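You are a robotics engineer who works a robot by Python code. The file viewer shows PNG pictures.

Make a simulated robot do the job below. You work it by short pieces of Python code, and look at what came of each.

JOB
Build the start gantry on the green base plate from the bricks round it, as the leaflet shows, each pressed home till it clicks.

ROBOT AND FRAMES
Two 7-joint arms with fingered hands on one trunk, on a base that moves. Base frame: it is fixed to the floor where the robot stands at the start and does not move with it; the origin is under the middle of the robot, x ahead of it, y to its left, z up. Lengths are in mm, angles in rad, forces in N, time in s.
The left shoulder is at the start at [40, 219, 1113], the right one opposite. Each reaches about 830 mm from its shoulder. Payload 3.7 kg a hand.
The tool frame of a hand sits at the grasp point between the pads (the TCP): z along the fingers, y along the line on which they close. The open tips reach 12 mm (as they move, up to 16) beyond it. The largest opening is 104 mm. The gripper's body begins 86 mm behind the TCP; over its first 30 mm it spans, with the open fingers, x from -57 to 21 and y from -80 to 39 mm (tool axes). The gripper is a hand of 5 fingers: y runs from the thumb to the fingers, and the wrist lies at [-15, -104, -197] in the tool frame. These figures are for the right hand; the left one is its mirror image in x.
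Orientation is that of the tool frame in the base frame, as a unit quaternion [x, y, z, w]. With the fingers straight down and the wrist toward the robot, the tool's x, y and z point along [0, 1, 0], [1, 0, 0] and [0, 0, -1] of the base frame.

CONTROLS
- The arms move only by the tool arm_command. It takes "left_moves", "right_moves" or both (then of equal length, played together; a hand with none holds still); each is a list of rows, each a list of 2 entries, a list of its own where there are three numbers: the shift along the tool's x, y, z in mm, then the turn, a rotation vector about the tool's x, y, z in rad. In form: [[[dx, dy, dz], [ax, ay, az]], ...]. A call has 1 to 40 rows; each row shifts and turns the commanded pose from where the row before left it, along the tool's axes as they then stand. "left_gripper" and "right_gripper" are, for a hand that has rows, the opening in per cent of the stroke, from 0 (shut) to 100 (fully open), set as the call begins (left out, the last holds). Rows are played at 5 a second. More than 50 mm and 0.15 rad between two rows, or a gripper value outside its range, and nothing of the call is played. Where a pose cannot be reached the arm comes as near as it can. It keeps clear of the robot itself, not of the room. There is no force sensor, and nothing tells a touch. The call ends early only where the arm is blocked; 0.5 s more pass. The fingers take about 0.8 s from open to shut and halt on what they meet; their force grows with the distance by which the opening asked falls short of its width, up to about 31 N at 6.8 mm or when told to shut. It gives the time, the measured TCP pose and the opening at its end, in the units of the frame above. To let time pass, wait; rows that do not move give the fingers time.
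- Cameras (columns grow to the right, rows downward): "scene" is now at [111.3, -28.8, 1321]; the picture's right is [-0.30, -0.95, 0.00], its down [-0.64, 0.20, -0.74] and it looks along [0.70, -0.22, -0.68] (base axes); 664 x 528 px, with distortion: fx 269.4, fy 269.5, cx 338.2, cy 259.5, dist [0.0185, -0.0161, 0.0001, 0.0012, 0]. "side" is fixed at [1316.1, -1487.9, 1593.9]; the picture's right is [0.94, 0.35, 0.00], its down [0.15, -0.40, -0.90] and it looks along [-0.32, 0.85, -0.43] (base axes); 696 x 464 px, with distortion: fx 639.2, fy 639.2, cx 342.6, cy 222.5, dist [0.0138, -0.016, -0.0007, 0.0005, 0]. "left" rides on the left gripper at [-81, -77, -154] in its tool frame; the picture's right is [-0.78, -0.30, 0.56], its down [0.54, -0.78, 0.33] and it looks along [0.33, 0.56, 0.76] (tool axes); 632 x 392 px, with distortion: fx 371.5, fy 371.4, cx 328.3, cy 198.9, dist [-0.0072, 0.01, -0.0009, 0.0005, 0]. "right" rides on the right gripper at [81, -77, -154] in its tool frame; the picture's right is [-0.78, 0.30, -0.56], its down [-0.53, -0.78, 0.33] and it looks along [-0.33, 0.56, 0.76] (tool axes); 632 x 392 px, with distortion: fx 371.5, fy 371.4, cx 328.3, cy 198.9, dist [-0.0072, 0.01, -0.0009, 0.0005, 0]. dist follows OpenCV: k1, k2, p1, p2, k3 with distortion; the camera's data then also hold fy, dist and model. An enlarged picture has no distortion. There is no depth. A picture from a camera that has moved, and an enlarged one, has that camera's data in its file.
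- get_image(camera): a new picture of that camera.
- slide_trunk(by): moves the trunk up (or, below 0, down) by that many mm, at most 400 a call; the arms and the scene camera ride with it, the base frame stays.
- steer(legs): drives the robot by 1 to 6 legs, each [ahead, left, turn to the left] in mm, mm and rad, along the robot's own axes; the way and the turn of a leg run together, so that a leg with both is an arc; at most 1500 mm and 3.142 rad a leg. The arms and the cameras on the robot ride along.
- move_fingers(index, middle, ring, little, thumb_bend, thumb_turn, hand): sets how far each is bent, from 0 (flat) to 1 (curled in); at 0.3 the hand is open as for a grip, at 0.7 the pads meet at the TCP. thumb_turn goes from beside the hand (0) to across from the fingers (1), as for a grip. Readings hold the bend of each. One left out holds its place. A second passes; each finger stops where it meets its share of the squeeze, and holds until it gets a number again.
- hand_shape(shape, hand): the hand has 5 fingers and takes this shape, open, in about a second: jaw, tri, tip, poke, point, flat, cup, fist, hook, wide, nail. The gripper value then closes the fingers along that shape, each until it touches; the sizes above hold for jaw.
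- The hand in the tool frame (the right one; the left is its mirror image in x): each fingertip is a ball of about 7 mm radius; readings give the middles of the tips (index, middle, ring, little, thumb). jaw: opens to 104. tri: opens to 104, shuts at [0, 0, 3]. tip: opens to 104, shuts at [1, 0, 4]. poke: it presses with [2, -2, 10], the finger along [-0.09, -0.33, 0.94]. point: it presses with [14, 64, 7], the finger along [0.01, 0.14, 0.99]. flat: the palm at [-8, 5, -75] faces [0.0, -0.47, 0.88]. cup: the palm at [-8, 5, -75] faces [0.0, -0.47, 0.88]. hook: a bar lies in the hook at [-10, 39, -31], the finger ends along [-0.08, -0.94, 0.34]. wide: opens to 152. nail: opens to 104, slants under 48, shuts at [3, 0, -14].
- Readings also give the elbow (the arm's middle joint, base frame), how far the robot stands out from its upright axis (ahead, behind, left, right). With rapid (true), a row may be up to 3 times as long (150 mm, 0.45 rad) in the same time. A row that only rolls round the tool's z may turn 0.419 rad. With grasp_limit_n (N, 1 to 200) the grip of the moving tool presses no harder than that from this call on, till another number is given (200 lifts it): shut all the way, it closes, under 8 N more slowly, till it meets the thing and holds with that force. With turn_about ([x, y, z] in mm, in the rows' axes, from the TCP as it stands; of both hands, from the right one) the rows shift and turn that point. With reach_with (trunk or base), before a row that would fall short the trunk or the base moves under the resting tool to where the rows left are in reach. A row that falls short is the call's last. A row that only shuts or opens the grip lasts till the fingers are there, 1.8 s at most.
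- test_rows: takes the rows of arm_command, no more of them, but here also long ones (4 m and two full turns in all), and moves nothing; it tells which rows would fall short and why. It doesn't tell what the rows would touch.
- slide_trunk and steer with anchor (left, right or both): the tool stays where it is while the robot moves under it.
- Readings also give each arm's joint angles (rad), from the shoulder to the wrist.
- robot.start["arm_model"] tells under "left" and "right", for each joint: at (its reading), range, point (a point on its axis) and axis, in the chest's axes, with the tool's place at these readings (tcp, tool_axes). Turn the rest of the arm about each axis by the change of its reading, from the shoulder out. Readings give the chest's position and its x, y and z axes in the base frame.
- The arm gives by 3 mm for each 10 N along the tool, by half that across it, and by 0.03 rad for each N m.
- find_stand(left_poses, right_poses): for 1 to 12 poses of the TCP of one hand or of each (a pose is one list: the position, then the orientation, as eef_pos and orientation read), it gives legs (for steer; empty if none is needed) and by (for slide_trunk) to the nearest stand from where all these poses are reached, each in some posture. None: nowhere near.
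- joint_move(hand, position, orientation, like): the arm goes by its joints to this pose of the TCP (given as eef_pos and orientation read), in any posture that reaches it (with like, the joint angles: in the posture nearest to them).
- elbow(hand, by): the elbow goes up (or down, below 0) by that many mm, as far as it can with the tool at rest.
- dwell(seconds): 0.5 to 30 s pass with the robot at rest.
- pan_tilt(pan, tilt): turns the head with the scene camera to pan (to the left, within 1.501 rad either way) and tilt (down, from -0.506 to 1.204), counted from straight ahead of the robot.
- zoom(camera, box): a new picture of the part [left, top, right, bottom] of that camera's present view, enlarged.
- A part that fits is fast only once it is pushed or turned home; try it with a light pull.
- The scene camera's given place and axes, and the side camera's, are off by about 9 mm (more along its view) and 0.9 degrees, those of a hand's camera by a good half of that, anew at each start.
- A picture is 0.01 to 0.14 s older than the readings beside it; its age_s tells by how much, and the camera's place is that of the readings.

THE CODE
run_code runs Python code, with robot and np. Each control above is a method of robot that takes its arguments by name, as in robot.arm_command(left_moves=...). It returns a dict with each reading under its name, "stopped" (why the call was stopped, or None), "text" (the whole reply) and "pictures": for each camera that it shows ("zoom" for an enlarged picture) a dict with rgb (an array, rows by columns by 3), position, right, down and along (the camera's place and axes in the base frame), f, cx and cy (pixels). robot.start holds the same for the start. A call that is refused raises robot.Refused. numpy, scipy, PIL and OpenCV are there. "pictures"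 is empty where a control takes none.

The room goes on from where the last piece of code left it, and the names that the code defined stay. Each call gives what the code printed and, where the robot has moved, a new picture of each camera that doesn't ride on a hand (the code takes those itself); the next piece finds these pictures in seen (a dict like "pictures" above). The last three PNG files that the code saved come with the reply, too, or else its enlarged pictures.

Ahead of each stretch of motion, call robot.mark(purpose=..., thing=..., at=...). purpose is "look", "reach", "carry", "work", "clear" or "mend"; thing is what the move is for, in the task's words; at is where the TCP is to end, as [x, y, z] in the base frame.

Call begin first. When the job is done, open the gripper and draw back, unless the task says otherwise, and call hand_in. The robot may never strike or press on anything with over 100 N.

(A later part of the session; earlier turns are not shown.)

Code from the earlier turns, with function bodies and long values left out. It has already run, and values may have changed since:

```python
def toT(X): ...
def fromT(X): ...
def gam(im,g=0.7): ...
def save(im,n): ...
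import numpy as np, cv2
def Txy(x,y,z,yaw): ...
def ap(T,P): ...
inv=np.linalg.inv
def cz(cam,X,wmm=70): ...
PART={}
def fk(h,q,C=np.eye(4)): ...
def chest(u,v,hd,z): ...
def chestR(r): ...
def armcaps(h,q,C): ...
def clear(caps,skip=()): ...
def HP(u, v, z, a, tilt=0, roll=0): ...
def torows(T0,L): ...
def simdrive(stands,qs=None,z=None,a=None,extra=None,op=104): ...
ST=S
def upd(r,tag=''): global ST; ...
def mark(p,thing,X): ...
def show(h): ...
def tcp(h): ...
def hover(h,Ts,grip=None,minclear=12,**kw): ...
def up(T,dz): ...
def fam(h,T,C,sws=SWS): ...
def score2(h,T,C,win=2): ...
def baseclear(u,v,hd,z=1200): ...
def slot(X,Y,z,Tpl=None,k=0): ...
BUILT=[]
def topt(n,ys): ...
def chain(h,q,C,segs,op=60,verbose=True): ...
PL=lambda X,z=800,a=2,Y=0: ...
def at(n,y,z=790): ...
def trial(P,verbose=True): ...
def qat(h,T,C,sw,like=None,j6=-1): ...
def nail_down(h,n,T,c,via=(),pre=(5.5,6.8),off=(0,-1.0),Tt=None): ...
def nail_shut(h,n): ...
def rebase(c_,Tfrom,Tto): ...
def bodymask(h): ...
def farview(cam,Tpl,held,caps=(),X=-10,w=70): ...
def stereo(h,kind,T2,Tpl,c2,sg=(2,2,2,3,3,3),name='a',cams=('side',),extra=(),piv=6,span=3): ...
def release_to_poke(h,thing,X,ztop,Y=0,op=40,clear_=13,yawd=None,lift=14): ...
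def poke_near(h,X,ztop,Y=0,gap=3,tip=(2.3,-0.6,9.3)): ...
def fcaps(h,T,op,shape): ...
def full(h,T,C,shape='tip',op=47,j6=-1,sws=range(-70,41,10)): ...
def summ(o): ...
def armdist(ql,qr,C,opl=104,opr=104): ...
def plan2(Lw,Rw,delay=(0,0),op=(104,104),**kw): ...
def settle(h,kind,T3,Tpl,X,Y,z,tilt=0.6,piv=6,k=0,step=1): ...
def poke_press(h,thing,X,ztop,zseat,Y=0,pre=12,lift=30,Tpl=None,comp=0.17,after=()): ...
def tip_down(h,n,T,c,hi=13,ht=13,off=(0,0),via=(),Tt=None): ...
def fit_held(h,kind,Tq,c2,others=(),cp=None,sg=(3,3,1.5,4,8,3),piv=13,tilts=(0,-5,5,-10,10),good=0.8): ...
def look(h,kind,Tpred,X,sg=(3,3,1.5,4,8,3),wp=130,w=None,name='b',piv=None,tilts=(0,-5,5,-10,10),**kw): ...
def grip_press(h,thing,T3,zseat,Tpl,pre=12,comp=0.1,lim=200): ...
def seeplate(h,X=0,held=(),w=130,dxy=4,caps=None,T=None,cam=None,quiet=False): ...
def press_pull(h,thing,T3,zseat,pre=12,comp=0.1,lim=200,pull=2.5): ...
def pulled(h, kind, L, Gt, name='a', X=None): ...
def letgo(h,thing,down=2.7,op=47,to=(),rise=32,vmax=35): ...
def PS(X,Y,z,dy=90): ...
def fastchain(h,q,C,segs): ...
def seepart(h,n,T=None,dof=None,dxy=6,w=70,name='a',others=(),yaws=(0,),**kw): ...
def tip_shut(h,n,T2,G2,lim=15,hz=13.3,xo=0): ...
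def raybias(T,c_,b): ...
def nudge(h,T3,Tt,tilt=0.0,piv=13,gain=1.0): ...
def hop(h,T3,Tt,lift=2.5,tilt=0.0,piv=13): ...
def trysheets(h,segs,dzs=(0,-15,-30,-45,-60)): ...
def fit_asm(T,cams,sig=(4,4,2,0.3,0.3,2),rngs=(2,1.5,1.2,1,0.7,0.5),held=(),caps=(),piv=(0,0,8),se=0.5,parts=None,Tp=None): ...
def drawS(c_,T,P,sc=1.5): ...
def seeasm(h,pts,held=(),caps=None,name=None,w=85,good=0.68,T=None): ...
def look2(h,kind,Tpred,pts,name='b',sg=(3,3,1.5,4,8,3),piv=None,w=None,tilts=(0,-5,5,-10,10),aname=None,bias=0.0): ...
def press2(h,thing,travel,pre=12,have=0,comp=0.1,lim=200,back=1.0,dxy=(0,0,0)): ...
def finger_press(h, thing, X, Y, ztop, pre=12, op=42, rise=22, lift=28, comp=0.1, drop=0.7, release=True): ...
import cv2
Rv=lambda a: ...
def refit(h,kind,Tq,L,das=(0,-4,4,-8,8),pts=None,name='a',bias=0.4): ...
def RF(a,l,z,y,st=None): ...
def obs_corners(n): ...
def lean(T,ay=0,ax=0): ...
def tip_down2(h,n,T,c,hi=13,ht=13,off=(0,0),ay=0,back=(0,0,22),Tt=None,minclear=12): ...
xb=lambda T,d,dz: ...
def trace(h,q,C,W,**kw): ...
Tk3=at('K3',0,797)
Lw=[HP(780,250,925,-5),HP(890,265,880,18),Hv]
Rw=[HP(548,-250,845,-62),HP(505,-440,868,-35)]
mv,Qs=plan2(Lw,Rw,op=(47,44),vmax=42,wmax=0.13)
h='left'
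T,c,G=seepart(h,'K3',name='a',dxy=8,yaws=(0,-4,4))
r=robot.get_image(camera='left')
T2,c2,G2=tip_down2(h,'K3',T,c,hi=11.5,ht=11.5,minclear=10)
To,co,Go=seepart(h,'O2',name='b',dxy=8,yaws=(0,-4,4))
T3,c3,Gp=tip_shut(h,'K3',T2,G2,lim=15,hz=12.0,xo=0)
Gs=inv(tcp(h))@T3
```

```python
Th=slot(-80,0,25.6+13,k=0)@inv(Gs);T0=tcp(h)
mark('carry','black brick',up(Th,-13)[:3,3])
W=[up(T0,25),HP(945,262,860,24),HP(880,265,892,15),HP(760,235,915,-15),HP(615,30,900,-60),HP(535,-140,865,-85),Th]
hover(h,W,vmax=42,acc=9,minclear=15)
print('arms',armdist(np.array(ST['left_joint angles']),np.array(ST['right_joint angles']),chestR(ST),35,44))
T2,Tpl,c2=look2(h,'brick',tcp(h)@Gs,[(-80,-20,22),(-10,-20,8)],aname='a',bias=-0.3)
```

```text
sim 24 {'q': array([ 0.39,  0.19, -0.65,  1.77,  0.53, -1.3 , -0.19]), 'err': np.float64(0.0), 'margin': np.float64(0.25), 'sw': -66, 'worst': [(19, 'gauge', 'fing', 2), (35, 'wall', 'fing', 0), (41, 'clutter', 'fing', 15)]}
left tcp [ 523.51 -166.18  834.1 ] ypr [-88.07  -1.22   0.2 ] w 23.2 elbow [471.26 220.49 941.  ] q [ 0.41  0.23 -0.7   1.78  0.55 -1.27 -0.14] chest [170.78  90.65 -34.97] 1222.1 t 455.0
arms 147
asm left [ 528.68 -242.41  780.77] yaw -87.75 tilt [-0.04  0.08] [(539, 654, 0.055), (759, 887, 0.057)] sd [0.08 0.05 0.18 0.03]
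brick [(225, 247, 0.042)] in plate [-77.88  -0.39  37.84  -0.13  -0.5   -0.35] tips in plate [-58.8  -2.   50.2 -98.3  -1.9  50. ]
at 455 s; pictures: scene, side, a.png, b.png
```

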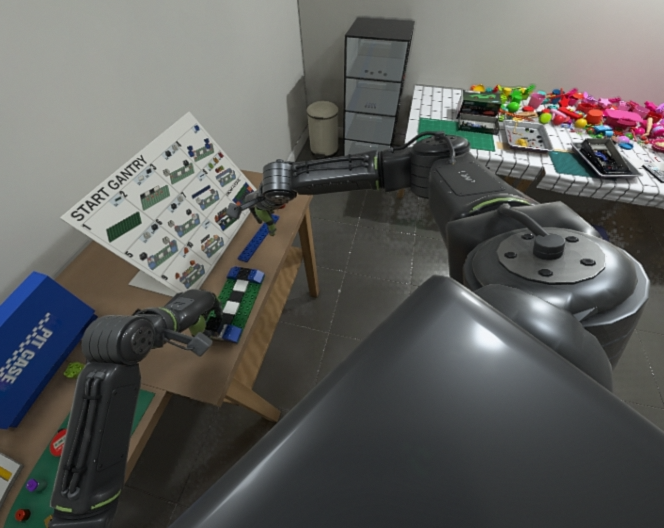

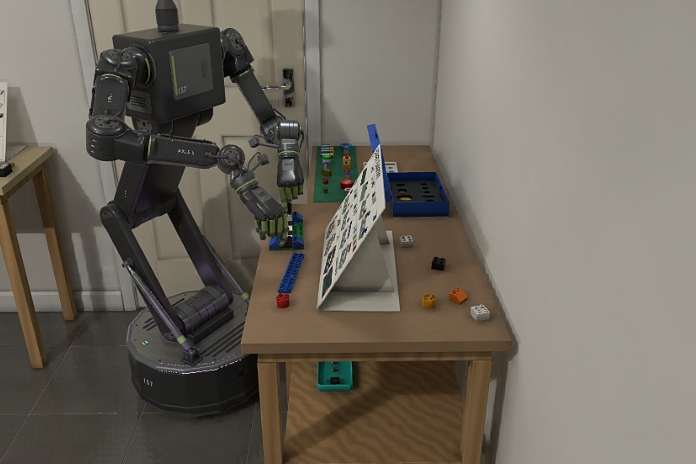

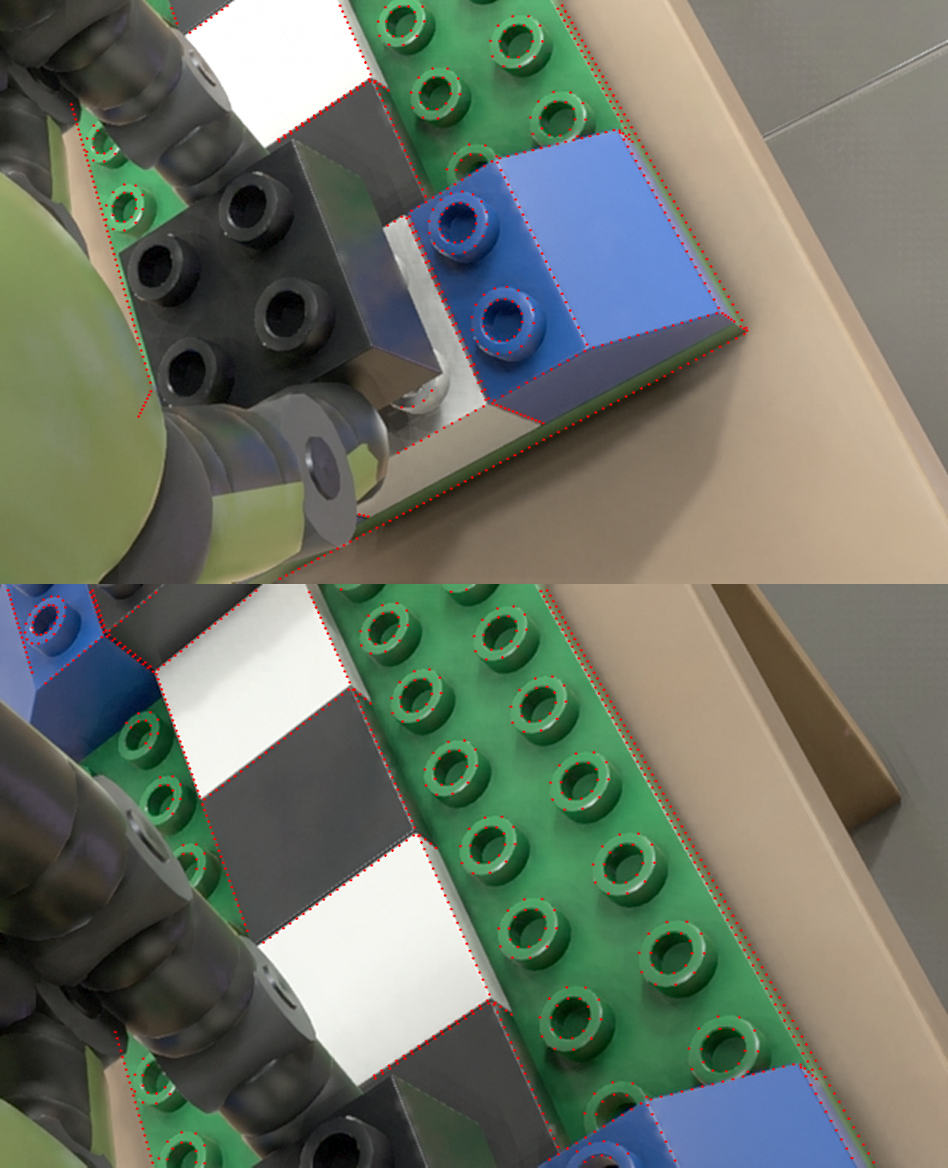

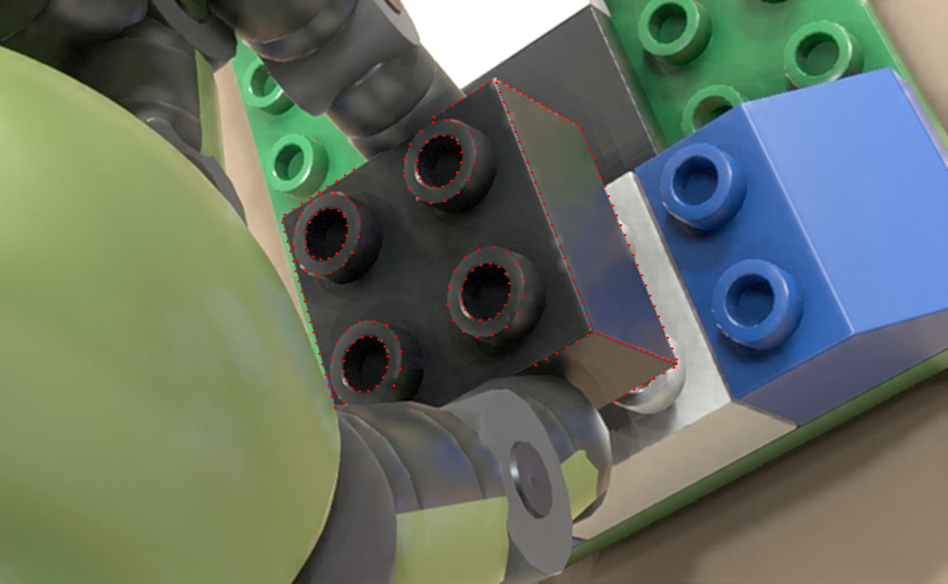

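```python
Tq=settle(h,'brick',T2,Tpl,-80,0,25.6+3.2,tilt=0.6,piv=12,k=0)
T3,Tpl,c2=look2(h,'brick',Tq,[(-80,-20,22),(-10,-20,8)],bias=-0.3)
```

```text
move [ 0.38 -2.2   9.01  0.3   0.08 -0.35]
left tcp [ 524.1  -165.56  826.1 ] ypr [-87.62  -1.17  -0.03] w 23.2 elbow [472.67 224.34 940.6 ] q [ 0.4   0.23 -0.7   1.77  0.54 -1.25 -0.14] chest [170.78  90.65 -34.97] 1222.1 t 456.2
asm left [ 529.91 -242.92  781.26] yaw -88.03 tilt [-0.07  0.14] [(493, 621, 0.06), (737, 872, 0.061)] sd [0.09 0.05 0.19 0.03]
brick [(227, 247, 0.044)] in plate [-79.78   0.31  29.    -0.2   -0.4    0.2 ] tips in plate [ -60.7   -1.1   41.5 -100.2   -1.4   41.3]
at 456 s; pictures: scene, side, b.png
```

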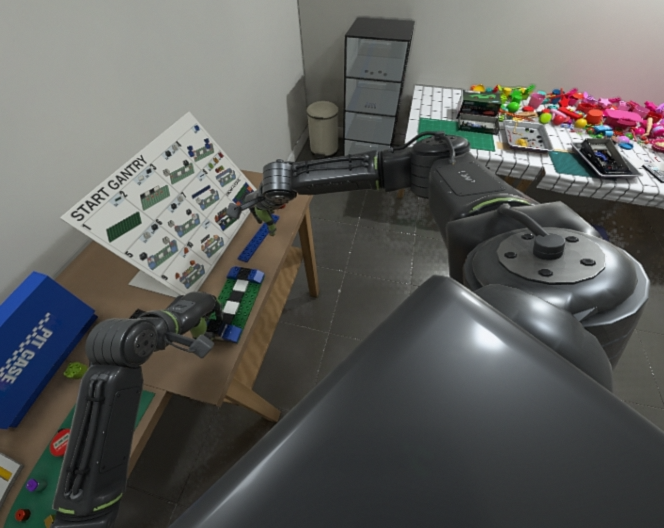

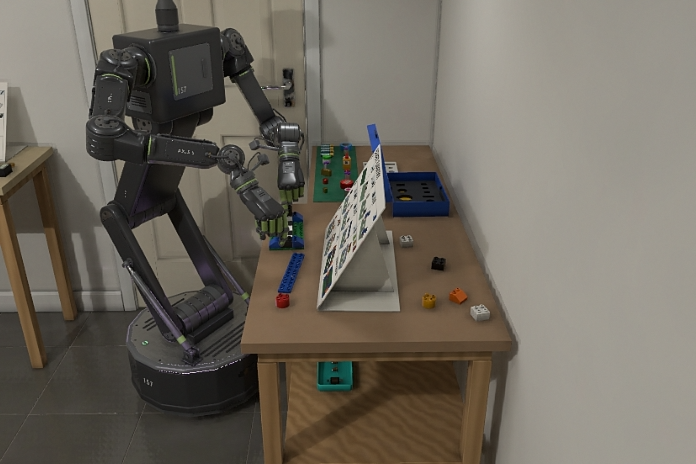

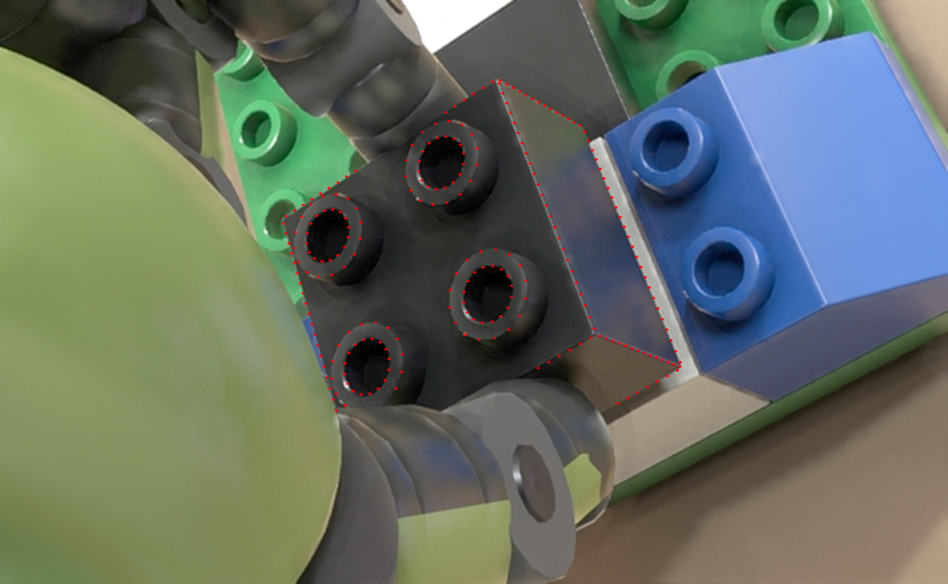

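```python
def engage(h,thing,kind,T3,X,Y,k,pts,bias,d=6,op=42):
    Gt=inv(tcp(h))@T3;T0=tcp(h);mark('work',thing,up(T0,-2)[:3,3])
    L=[up(T0,-d/2),up(T0,-d),up(T0,-d),up(T0,-2)];upd(robot.arm_command(**{h+'_moves':torows(T0,L)}),'go');print('went',T0[2,3]-tcp(h)[2,3]);Tq=tcp(h)@Gt
    mark('clear',thing,tcp(h)[:3,3]);upd(robot.arm_command(**{h+'_moves':[[[0,0,0],[0,0,0]]],h+'_gripper':op,'grasp_limit_n':200}),'go');show(h)
    z=(inv(PART['G'][1])@Tq)[2,3]
    return refit(h,kind,Tq,Txy(X,Y,z,k*np.pi/2),pts=pts,bias=bias)
ptsL=[(-80,-20,22),(-10,-20,8)]
T3,Tpl,c2=engage(h,'black brick','brick',T3,-80,0,0,ptsL,-0.3)
```

```text
went 1.9106249803132869
left tcp [ 525.28 -165.85  824.  ] ypr [-87.62  -1.17  -0.03] w 43.5 elbow [470.72 223.32 943.9 ] q [ 0.4   0.23 -0.7   1.76  0.54 -1.24 -0.14] chest [170.74  90.56 -34.97] 1222.1 t 458.6
asm left [ 529.56 -243.52  782.42] yaw -88.00 tilt [-0.06  0.15] [(481, 618, 0.058), (711, 830, 0.057)] sd [0.09 0.06 0.19 0.03]
brick [(258, 289, 0.043)] in plate [-79.81   0.28  28.33   0.25  -0.45   0.15] tips in plate [ -49.    -1.5   38.7 -108.1   -1.5   38.9]
at 459 s; pictures: scene, side, a.png
```

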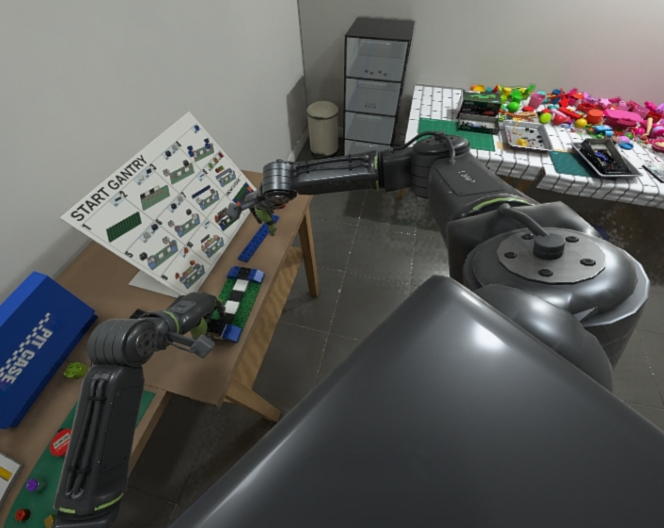

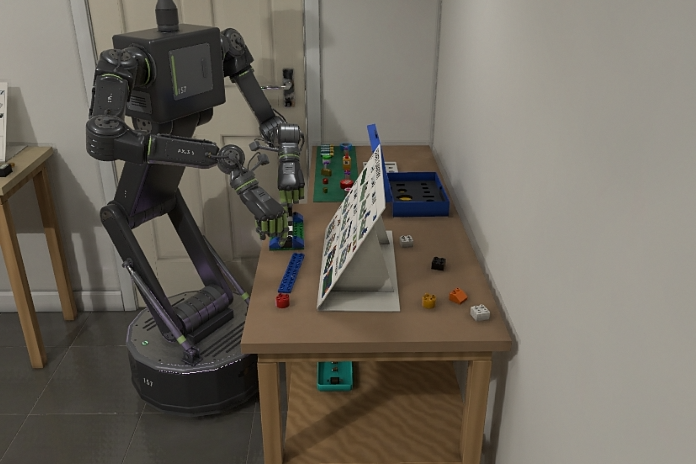

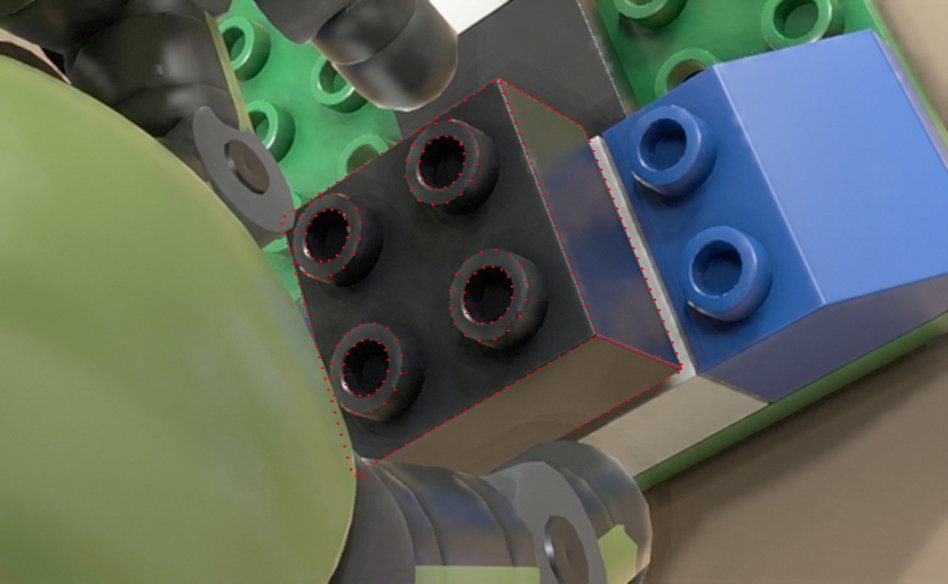

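```python
finger_press(h,'black brick',-80,0,44.8,pre=13,release=False,lift=20,drop=0.0,rise=26)
T3,Tpl,c2=refit(h,'brick',slot(-80,0,25.7,k=0),Txy(-80,0,25.6,0),pts=ptsL,bias=-0.3)
cA=cz(h,ap(Tpl,[-96,-10,26]),35);save(gam(cA['rgb'],0.6),'b')
```

```text
16 0.61
left tcp [ 525.27 -136.09  857.7 ] ypr [-87.38   0.     0.  ] w 43.2 elbow [485.44 239.9  948.4 ] q [ 0.41  0.29 -0.67  1.91  0.59 -1.37 -0.1 ] chest [170.73  90.78 -34.97] 1222.1 t 462.2
asm left [ 528.96 -243.36  781.02] yaw -88.00 tilt [-0.17  0.07] [(660, 779, 0.072), (810, 964, 0.063)] sd [0.09 0.05 0.16 0.02]
brick [(213, 228, 0.034)] in plate [-80.32  -0.02  25.69   0.     0.1    0.09] tips in plate [ -79.5    0.2   72.2 -138.6    0.    73.4]
at 462 s; pictures: scene, side, a.png, b.png
```

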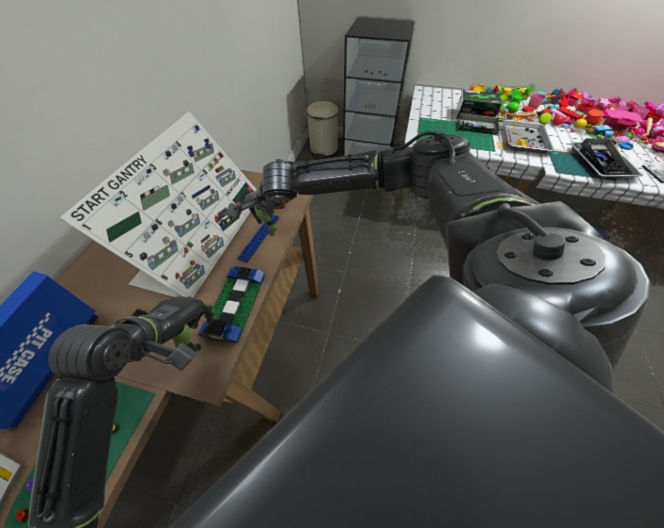

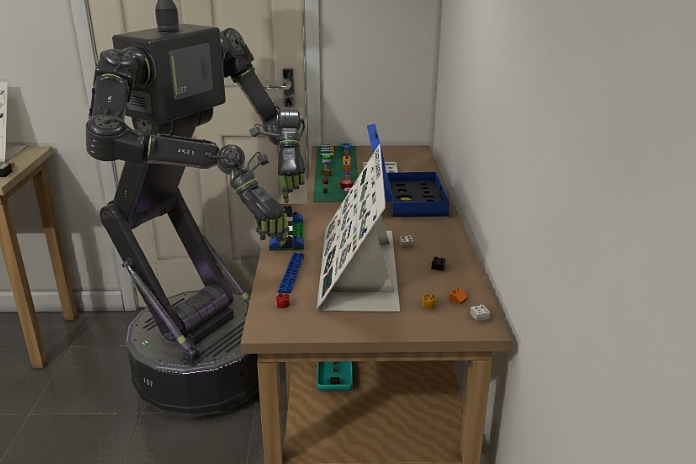

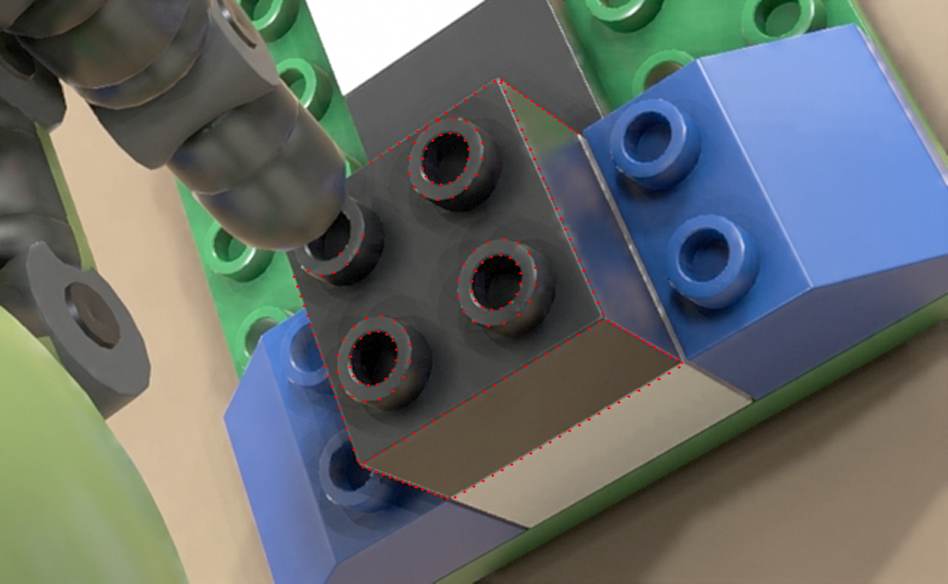

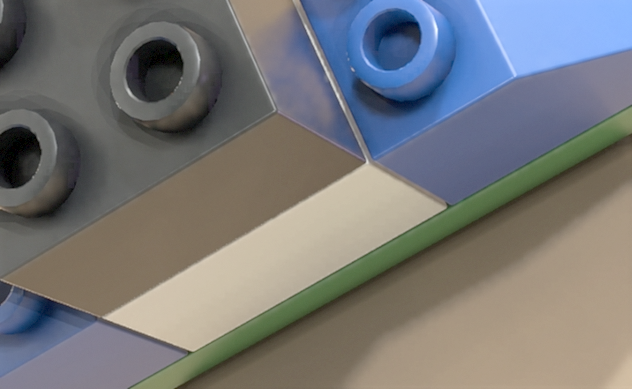

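```python
BUILT.append(('K3',Txy(-80,0,25.6,0)))
Tw2=at('W2',0,797);Tp2=HP(532,-323,823,2);Tp3=HP(532,-323,823,92)
for u in (170,190,210):
  for v in (-460,-500,-540,-580):
    for hd in (35,45,55):
        bc=baseclear(u,v,hd,1222)
        if bc<50: continue
        Cx=chest(u,v,np.radians(hd),1222);F=fam('right',Tw2,Cx)
        if F is None or F['d']>592: continue
        lf=[clear(armcaps('right',qat('right',Tw2,Cx,sw),Cx))['leaf'][0] for sw in(-50,-30,-10,10)]
        print((u,v,hd),bc,round(F['d']),lf,[round(float(score2('right',T,Cx)[0]),2) for T in(Tp2,Tp3)])
```

```text
(170, -460, 55) 126 590 [8, 20, 26, 28] [0.6, 0.87]
(170, -500, 45) 109 592 [27, 37, 41, 42] [0.88, 1.5]
(170, -500, 55) 105 580 [24, 36, 42, 43] [0.7, 1.12]
(170, -540, 45) 85 587 [39, 48, 53, 54] [0.99, 1.49]
(170, -540, 55) 91 573 [37, 48, 54, 55] [0.81, 1.38]
(170, -580, 45) 70 585 [49, 58, 61, 62] [1.1, 1.41]
(170, -580, 55) 73 569 [49, 59, 63, 64] [0.92, 1.25]
(190, -460, 45) 113 581 [22, 34, 40, 41] [0.68, 1.07]
(190, -460, 55) 111 573 [15, 29, 37, 39] [0.51, 0.73]
(190, -500, 45) 94 574 [35, 47, 52, 54] [0.79, 1.36]
(190, -500, 55) 87 563 [30, 44, 51, 53] [0.62, 0.98]
(190, -540, 35) 69 590 [45, 53, 57, 57] [1.09, 1.48]
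(190, -540, 45) 68 569 [47, 58, 62, 63] [0.9, 1.25]
(190, -540, 55) 71 555 [43, 56, 61, 63] [0.73, 1.21]
(190, -580, 35) 59 589 [53, 60, 63, 64] [1.09, 1.46]
(190, -580, 45) 51 566 [57, 66, 70, 71] [1.02, 1.23]
(190, -580, 55) 56 550 [55, 66, 70, 72] [0.86, 1.04]
(210, -460, 35) 99 580 [30, 42, 47, 48] [0.78, 1.31]
(210, -460, 45) 96 564 [28, 42, 49, 51] [0.6, 0.93]
(210, -460, 55) 97 555 [20, 36, 44, 47] [0.43, 0.6]
(210, -500, 35) 71 574 [42, 53, 58, 59] [0.89, 1.33]
(210, -500, 45) 77 556 [41, 54, 60, 62] [0.71, 1.22]
(210, -500, 55) 70 545 [35, 50, 57, 59] [0.56, 0.85]
(210, -540, 35) 50 571 [53, 62, 66, 67] [1.01, 1.25]
(210, -540, 45) 52 550 [53, 64, 69, 71] [0.84, 1.06]
(210, -540, 55) 52 537 [48, 62, 67, 69] [0.72, 1.0]
at 462 s; pictures: none, as the robot has not moved
```

```python
C=chestR(ST);ql=np.array(ST['left_joint angles']);qr=np.array(ST['right_joint angles'])
S_W2=(195,-515,40);C2=chest(S_W2[0],S_W2[1],np.radians(S_W2[2]),1222)
Rw=[HP(340,-600,872,-25),RF(380,-600,872,5)]
print(toT(RF(380,-600,872,5,S_W2)[:3,3]))
Hv=up(Tw2,38);Hv[:3,3]-=Hv[:3,1]*12
Tr=fk('right',qr,C)[0]
for sw in (None,-20,-35,-50):
    q=qr if sw is None else qat('right',Tr,C,sw);dz=fk('right',q,C)[1][3][2]-fk('right',qr,C)[1][3][2];print('sw',sw,round(dz))
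    qe=chain('right',q,C,[('out',Rw)],op=44)
    chain('right',qe,C2,[('in',[HP(940,-745,850,22),Hv]),('dn',[Tw2])],op=44)
Lw=[HP(560,-60,915,-75),RF(385,300,935,-25)];qle=chain('left',ql,C,[('park',Lw)],op=44)
print(simdrive([(130,-250,10),S_W2],qs={'right':qe,'left':qle},op=44));print(simdrive([S_W2],qs={'right':qe,'left':qle},op=44))
```

```text
[ 871.77 -730.37  872.  ]
sw None 0
out      14 [ 0.87  1.62 -1.45  1.38  2.24 -0.45 -0.77] err 0.1 mg 0.62 sw 28 [(115, 'leaf', 'fing', 0), (163, 'legFR', 'fing', 5)]
in       8 [ 1.02  1.25 -1.49  1.03  1.4  -0.48  0.39] err 0.1 mg 0.64 sw 18 [(21, 'wall', 'fing', 7), (47, 'leaf', 'cam', 2)]
dn       3 [ 0.95  1.12 -1.46  0.82  1.56 -0.42  0.21] err 0.0 mg 0.78 sw 19 [(9, 'wall', 'fing', 2), (37, 'legBR', 'fing', 2)]
sw -20 -55
out      14 [ 0.36  1.63 -0.98  1.38  2.32 -0.43 -0.82] err 0.1 mg 0.54 sw 31 [(115, 'leaf', 'fing', 0), (163, 'legFR', 'fing', 5)]
in       8 [ 0.67  1.2  -0.93  1.03  1.23 -0.61  0.32] err 0.1 mg 0.58 sw 3 [(21, 'wall', 'fing', 7), (47, 'leaf', 'cam', 2)]
dn       3 [ 0.69  1.07 -0.93  0.82  1.29 -0.56  0.17] err 0.0 mg 0.78 sw 0 [(9, 'wall', 'fing', 2), (37, 'legBR', 'fing', 2)]
sw -35 -99
out      14 [-0.18  1.68 -0.52  1.38  2.54 -0.38 -0.96] err 0.0 mg 0.33 sw 37 [(115, 'leaf', 'fing', 0), (163, 'legFR', 'fing', 5)]
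in       8 [ 0.45  1.1  -0.47  1.03  1.05 -0.75  0.22] err 0.0 mg 0.39 sw -14 [(21, 'wall', 'fing', 7), (47, 'leaf', 'cam', 2)]
dn       3 [ 0.54  0.98 -0.49  0.82  1.07 -0.68  0.08] err 0.0 mg 0.78 sw -18 [(9, 'wall', 'fing', 2), (37, 'legBR', 'fing', 2)]
sw -50 -135
out      14 [-0.37  1.13  0.41  1.38  1.49 -0.92 -0.55] err 0.1 mg 0.76 sw -15 [(115, 'leaf', 'fing', 0), (163, 'legFR', 'fing', 5)]
in       8 [ 0.38  0.99 -0.2   1.03  0.91 -0.85  0.13] err 0.1 mg 0.8 sw -27 [(21, 'wall', 'fing', 7), (47, 'leaf', 'cam', 2)]
dn       3 [ 0.48  0.9  -0.24  0.82  0.92 -0.76  0.  ] err 0.0 mg 0.78 sw -31 [(9, 'wall', 'fing', 2), (37, 'legBR', 'fing', 2)]
park     10 [-0.04  0.82  0.13  2.22  0.97 -1.4  -0.01] err 0.0 mg 0.24 sw -40 [(35, 'wallL', 'elb', 9), (58, 'lid', 'fing', 9)]
([[34.79496968164683, -350.4540338941716, 0.7848928643014331], [-53.69510203280876, -270.7236881390278, 0.5235987755982988]], [(35, 'wallL', 'l_elb', 0.0), (52, 'leaf', 'r_cam', 2.0), (57, 'lid', 'l_fing', 0.0), (75, 'clutter', 'l_fing', 0.17), (76, 'legFR', 'base', 2.0)])
([[-2.50395057810879, -651.7750250655558, 1.308491639899732]], [(35, 'wallL', 'l_elb', 0.0), (52, 'leaf', 'r_cam', 1.0), (57, 'lid', 'l_fing', 0.0), (75, 'clutter', 'l_fing', 0.08), (76, 'legFR', 'base', 1.0)])
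at 462 s; pictures: none, as the robot has not moved
```

```python
mark('reach','white brick',Tw2[:3,3])
upd(robot.elbow(hand='right',by=-145),'elbow');show('right')
Lw=[HP(555,-80,910,-80),RF(400,230,935,-38)]
Rw=[HP(340,-600,872,-25),RF(370,-610,872,5)]
mv,Qs=plan2(Lw,Rw,op=(44,44),vmax=42,wmax=0.13)
print(simdrive([S_W2],qs={h_:Qs[h_][-1] for h_ in Qs},op=44))
```

```text
right tcp [ 504.1  -442.43  865.3 ] ypr [-35.1   -0.14   0.18] w 43.4 elbow [ 136.97 -311.86  989.  ] q [ 0.55  0.45 -0.39  1.55  0.39 -1.29  0.36] chest [169.65  91.56 -34.98] 1223.0 t 464.2
left 14 {'q': array([ 0.18,  0.74, -0.12,  2.19,  0.96, -1.46, -0.08]), 'err': np.float64(0.0), 'margin': np.float64(0.31), 'sw': -45, 'worst': [(72, 'clutter', 'fing', 4), (80, 'wallL', 'elb', 8), (86, 'lid', 'fing', 8)]}
right 14 {'q': array([-0.32,  1.05,  0.49,  1.36,  1.41, -1.03, -0.61]), 'err': np.float64(0.0), 'margin': np.float64(0.74), 'sw': -24, 'worst': [(114, 'leaf', 'fing', 0), (163, 'legFR', 'fing', 5), (191, 'supR', 'fing', 0)]}
arms apart 170
([[-1.3483993634252762, -652.673724950616, 1.3085894631760335]], [(66, 'leaf', 'r_cam', 1.0), (75, 'clutter', 'l_fing', 0.04), (76, 'legFR', 'base', 1.0), (81, 'table', 'r_fing', 1.0), (81, 'wallL', 'l_elb', 0.0)])
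at 464 s; pictures: scene, side
```

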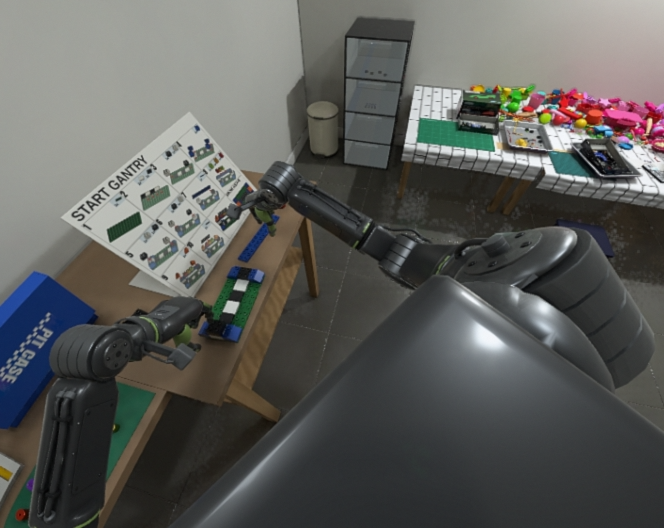

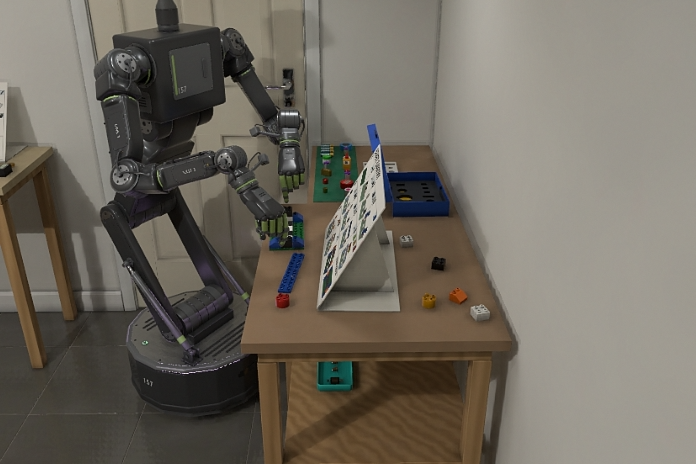

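```python
upd(robot.arm_command(**mv),'go');show('left');show('right')
legs,w=simdrive([S_W2],op=44);print(legs,w);assert w[0][0]>50
upd(robot.steer(legs=[[float(x) for x in legs[0]]]),'steer');show('right')
h='right';C=chestR(ST);print(fam(h,Tw2,C)['d'])
chain(h,np.array(ST['right_joint angles']),C,[('in',[HP(940,-745,850,22),Hv]),('dn',[Tw2])],op=44)
```

```text
left tcp [631.71  50.7  935.1 ] ypr [-72.93   0.     0.  ] w 43.1 elbow [498.7  387.59 989.6 ] q [ 0.18  0.72 -0.1   2.19  0.96 -1.48 -0.1 ] chest [169.75  92.82 -34.98] 1222.7 t 468.1
right tcp [ 123.65 -619.67  873.1 ] ypr [-29.89   0.15  -0.17] w 43.4 elbow [-105.47 -318.03 1072.5 ] q [-0.3   1.03  0.52  1.38  1.38 -1.07 -0.6 ] chest [169.75  92.82 -34.98] 1222.7 t 468.1
[[-1.514014875877387, -654.0234851949438, 1.308589449814632]] [(66, 'leaf', 'r_cam', 1.0), (76, 'clutter', 'l_fing', 0.0), (76, 'legFR', 'base', 1.0), (82, 'wallL', 'l_elb', 0.0), (85, 'lid', 'l_fing', 0.0)]
right tcp [ 879.32 -736.46  874.3 ] ypr [45.88  0.32 -0.18] w 43.4 elbow [ 531.23 -887.75 1069.3 ] q [-0.3   1.03  0.52  1.38  1.37 -1.07 -0.6 ] chest [ 199.18 -518.06   40.76] 1221.9 t 472.3
570.0867695708176
in       8 [ 0.31  0.93 -0.01  1.07  0.82 -0.92  0.09] err 0.0 mg 0.87 sw -35 [(21, 'wall', 'fing', 7), (51, 'leaf', 'cam', 3)]
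dn       3 [ 0.42  0.86 -0.06  0.87  0.81 -0.82 -0.02] err 0.0 mg 0.84 sw -39 [(9, 'wall', 'fing', 2), (37, 'legBR', 'fing', 2)]
at 472 s; pictures: scene, side
```

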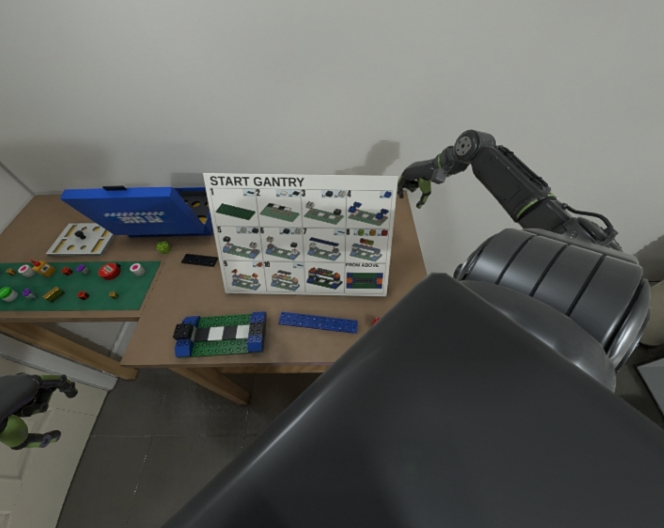

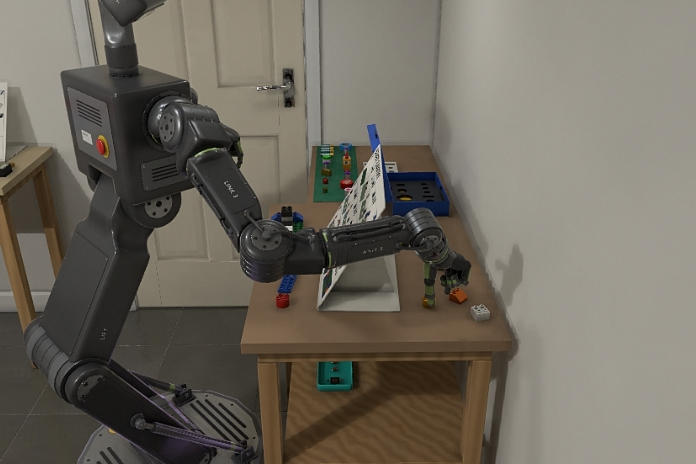

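```python
hover(h,[HP(940,-735,850,24),Hv],grip=43,vmax=35,minclear=18)
T,c,G=seepart(h,'W2',name='a')
ims=[robot.zoom(camera='scene',box=b)['pictures']['zoom']['rgb'] for b in ([210,222,310,300],[298,222,398,300])]
save(np.vstack([gam(cv2.resize(i,None,fx=1.5,fy=1.5,interpolation=cv2.INTER_CUBIC),0.8) for i in ims]),'b')
s=cz('side',np.r_[fromT([1020,-680]),860],150);save(gam(s['rgb'],0.7),'c')
```

```text
sim 7 {'q': array([ 0.31,  0.93, -0.02,  1.07,  0.82, -0.91,  0.1 ]), 'err': np.float64(0.0), 'margin': np.float64(0.88), 'sw': -35, 'worst': [(21, 'wall', 'fing', 6), (47, 'leaf', 'cam', 2), (76, 'legBR', 'fing', 6)]}
right tcp [ 976.08 -684.54  832.9 ] ypr [14.36  0.15  0.31] w 44.0 elbow [ 597.46 -801.97 1046.9 ] q [ 0.3   0.92  0.02  1.07  0.82 -0.93  0.07] chest [ 200.58 -519.63   40.76] 1222.7 t 474.2
W2 right [ 986.25 -679.53  779.33] yaw 14.01 [(311, 314, 0.043)] tips in part [ 17.48  -0.76  49.67 -40.71  -1.05  51.35]
at 474 s; pictures: scene, side, a.png, b.png, c.png
```

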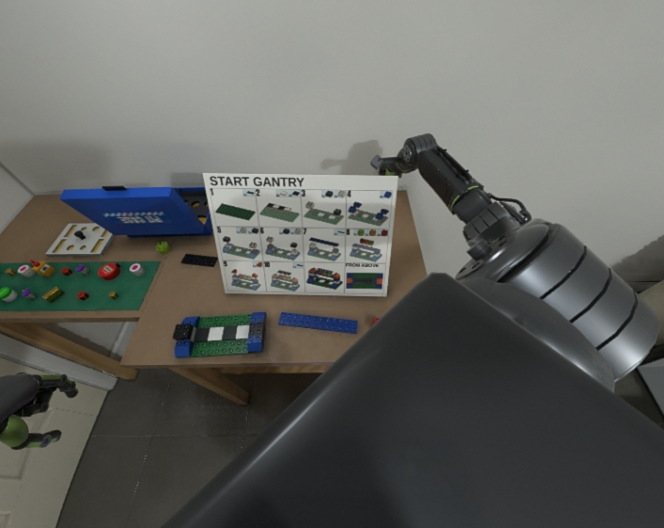

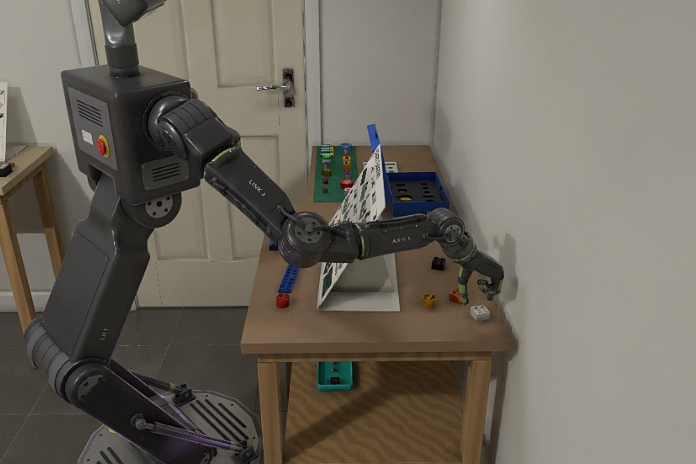

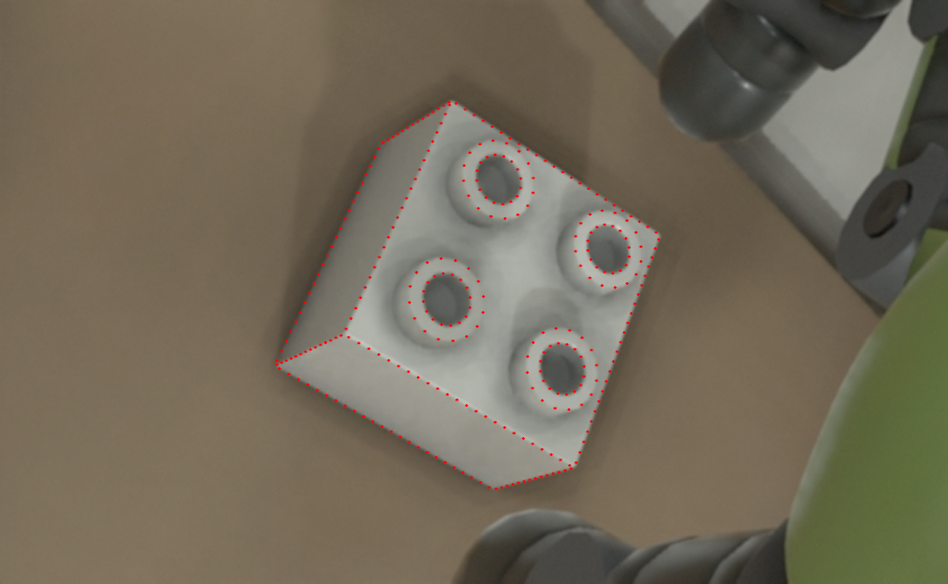

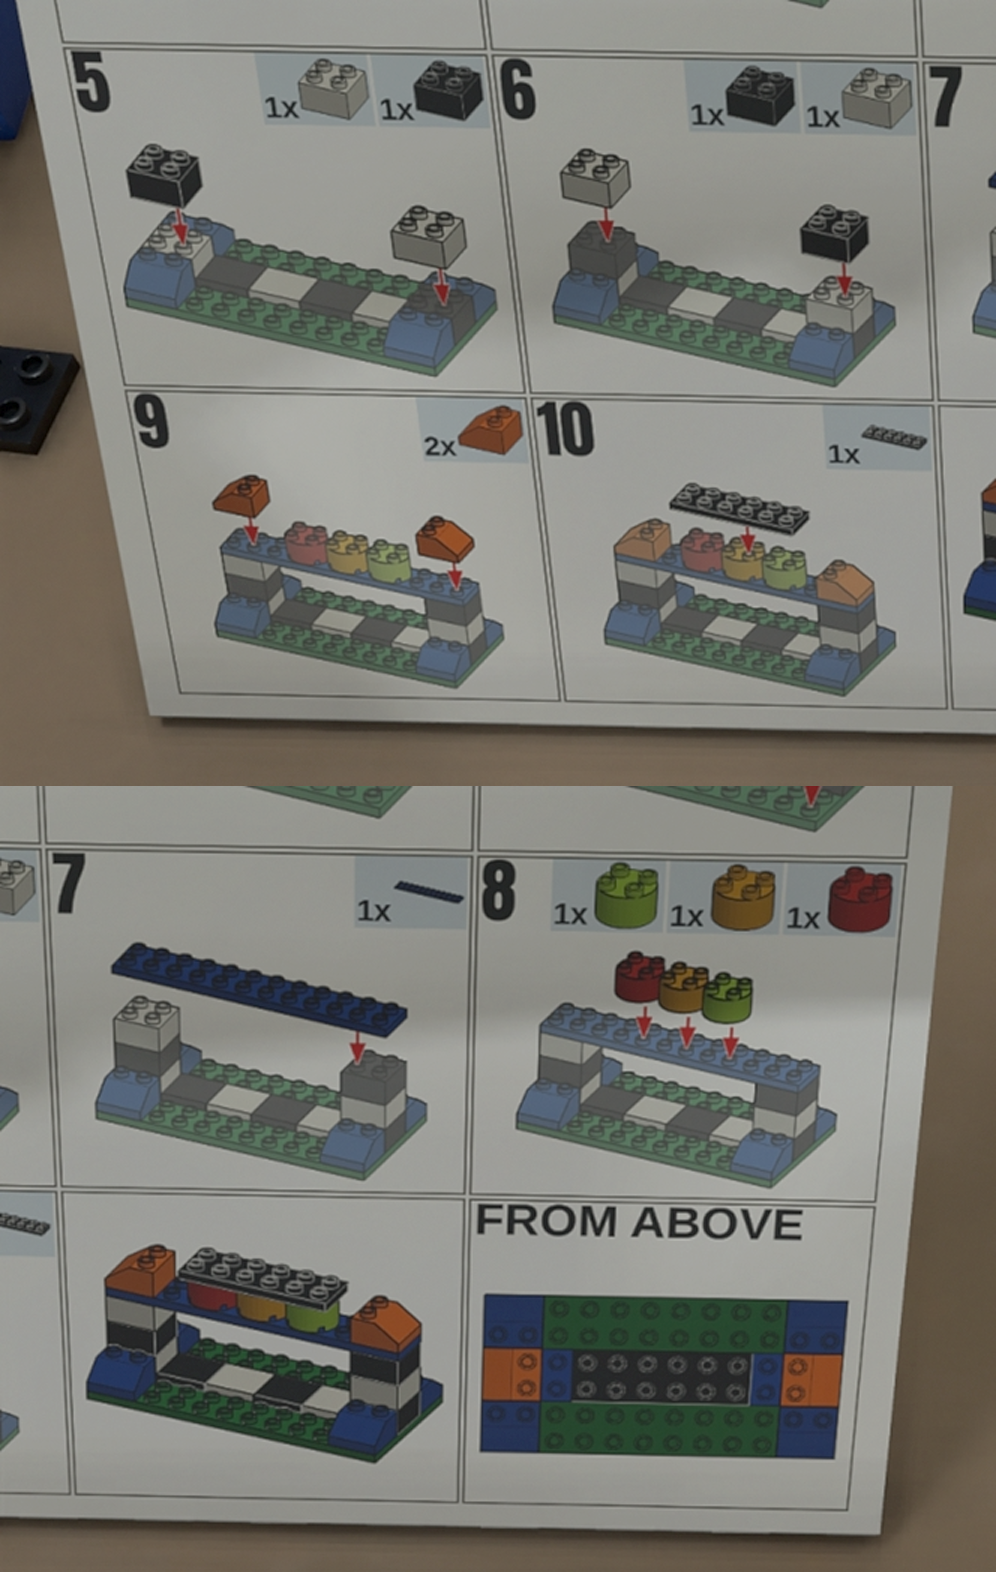

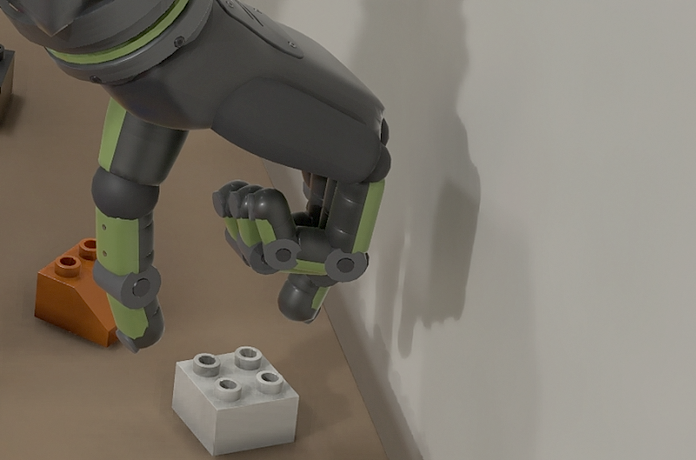

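```python
T2,c2,G2=tip_down2(h,'W2',T,c,hi=12,ht=11.5,minclear=6)
s=cz('side',np.r_[fromT([1020,-680]),840],150);save(gam(s['rgb'],0.7),'c')
```

```text
5 {'q': array([ 0.37,  0.85, -0.02,  0.91,  0.79, -0.79,  0.  ]), 'err': np.float64(0.0), 'margin': np.float64(0.87), 'sw': -39, 'worst': [(11, 'wall', 'fing', 1), (34, 'legBR', 'fing', 4), (54, 'leaf', 'fore', 1)]}
right tcp [ 987.8  -681.46  792.5 ] ypr [13.85 -1.59 -0.36] w 44.2 elbow [ 597.92 -777.52 1035.1 ] q [ 0.36  0.85 -0.02  0.92  0.78 -0.79  0.01] chest [ 200.44 -519.46   40.76] 1222.7 t 475.6
W2 right [ 985.65 -679.57  780.43] yaw 14.15 [(269, 294, 0.045)] tips in part [ 28.95   0.07  11.09 -29.26   0.5   10.98]
at 476 s; pictures: scene, side, a.png, c.png
```

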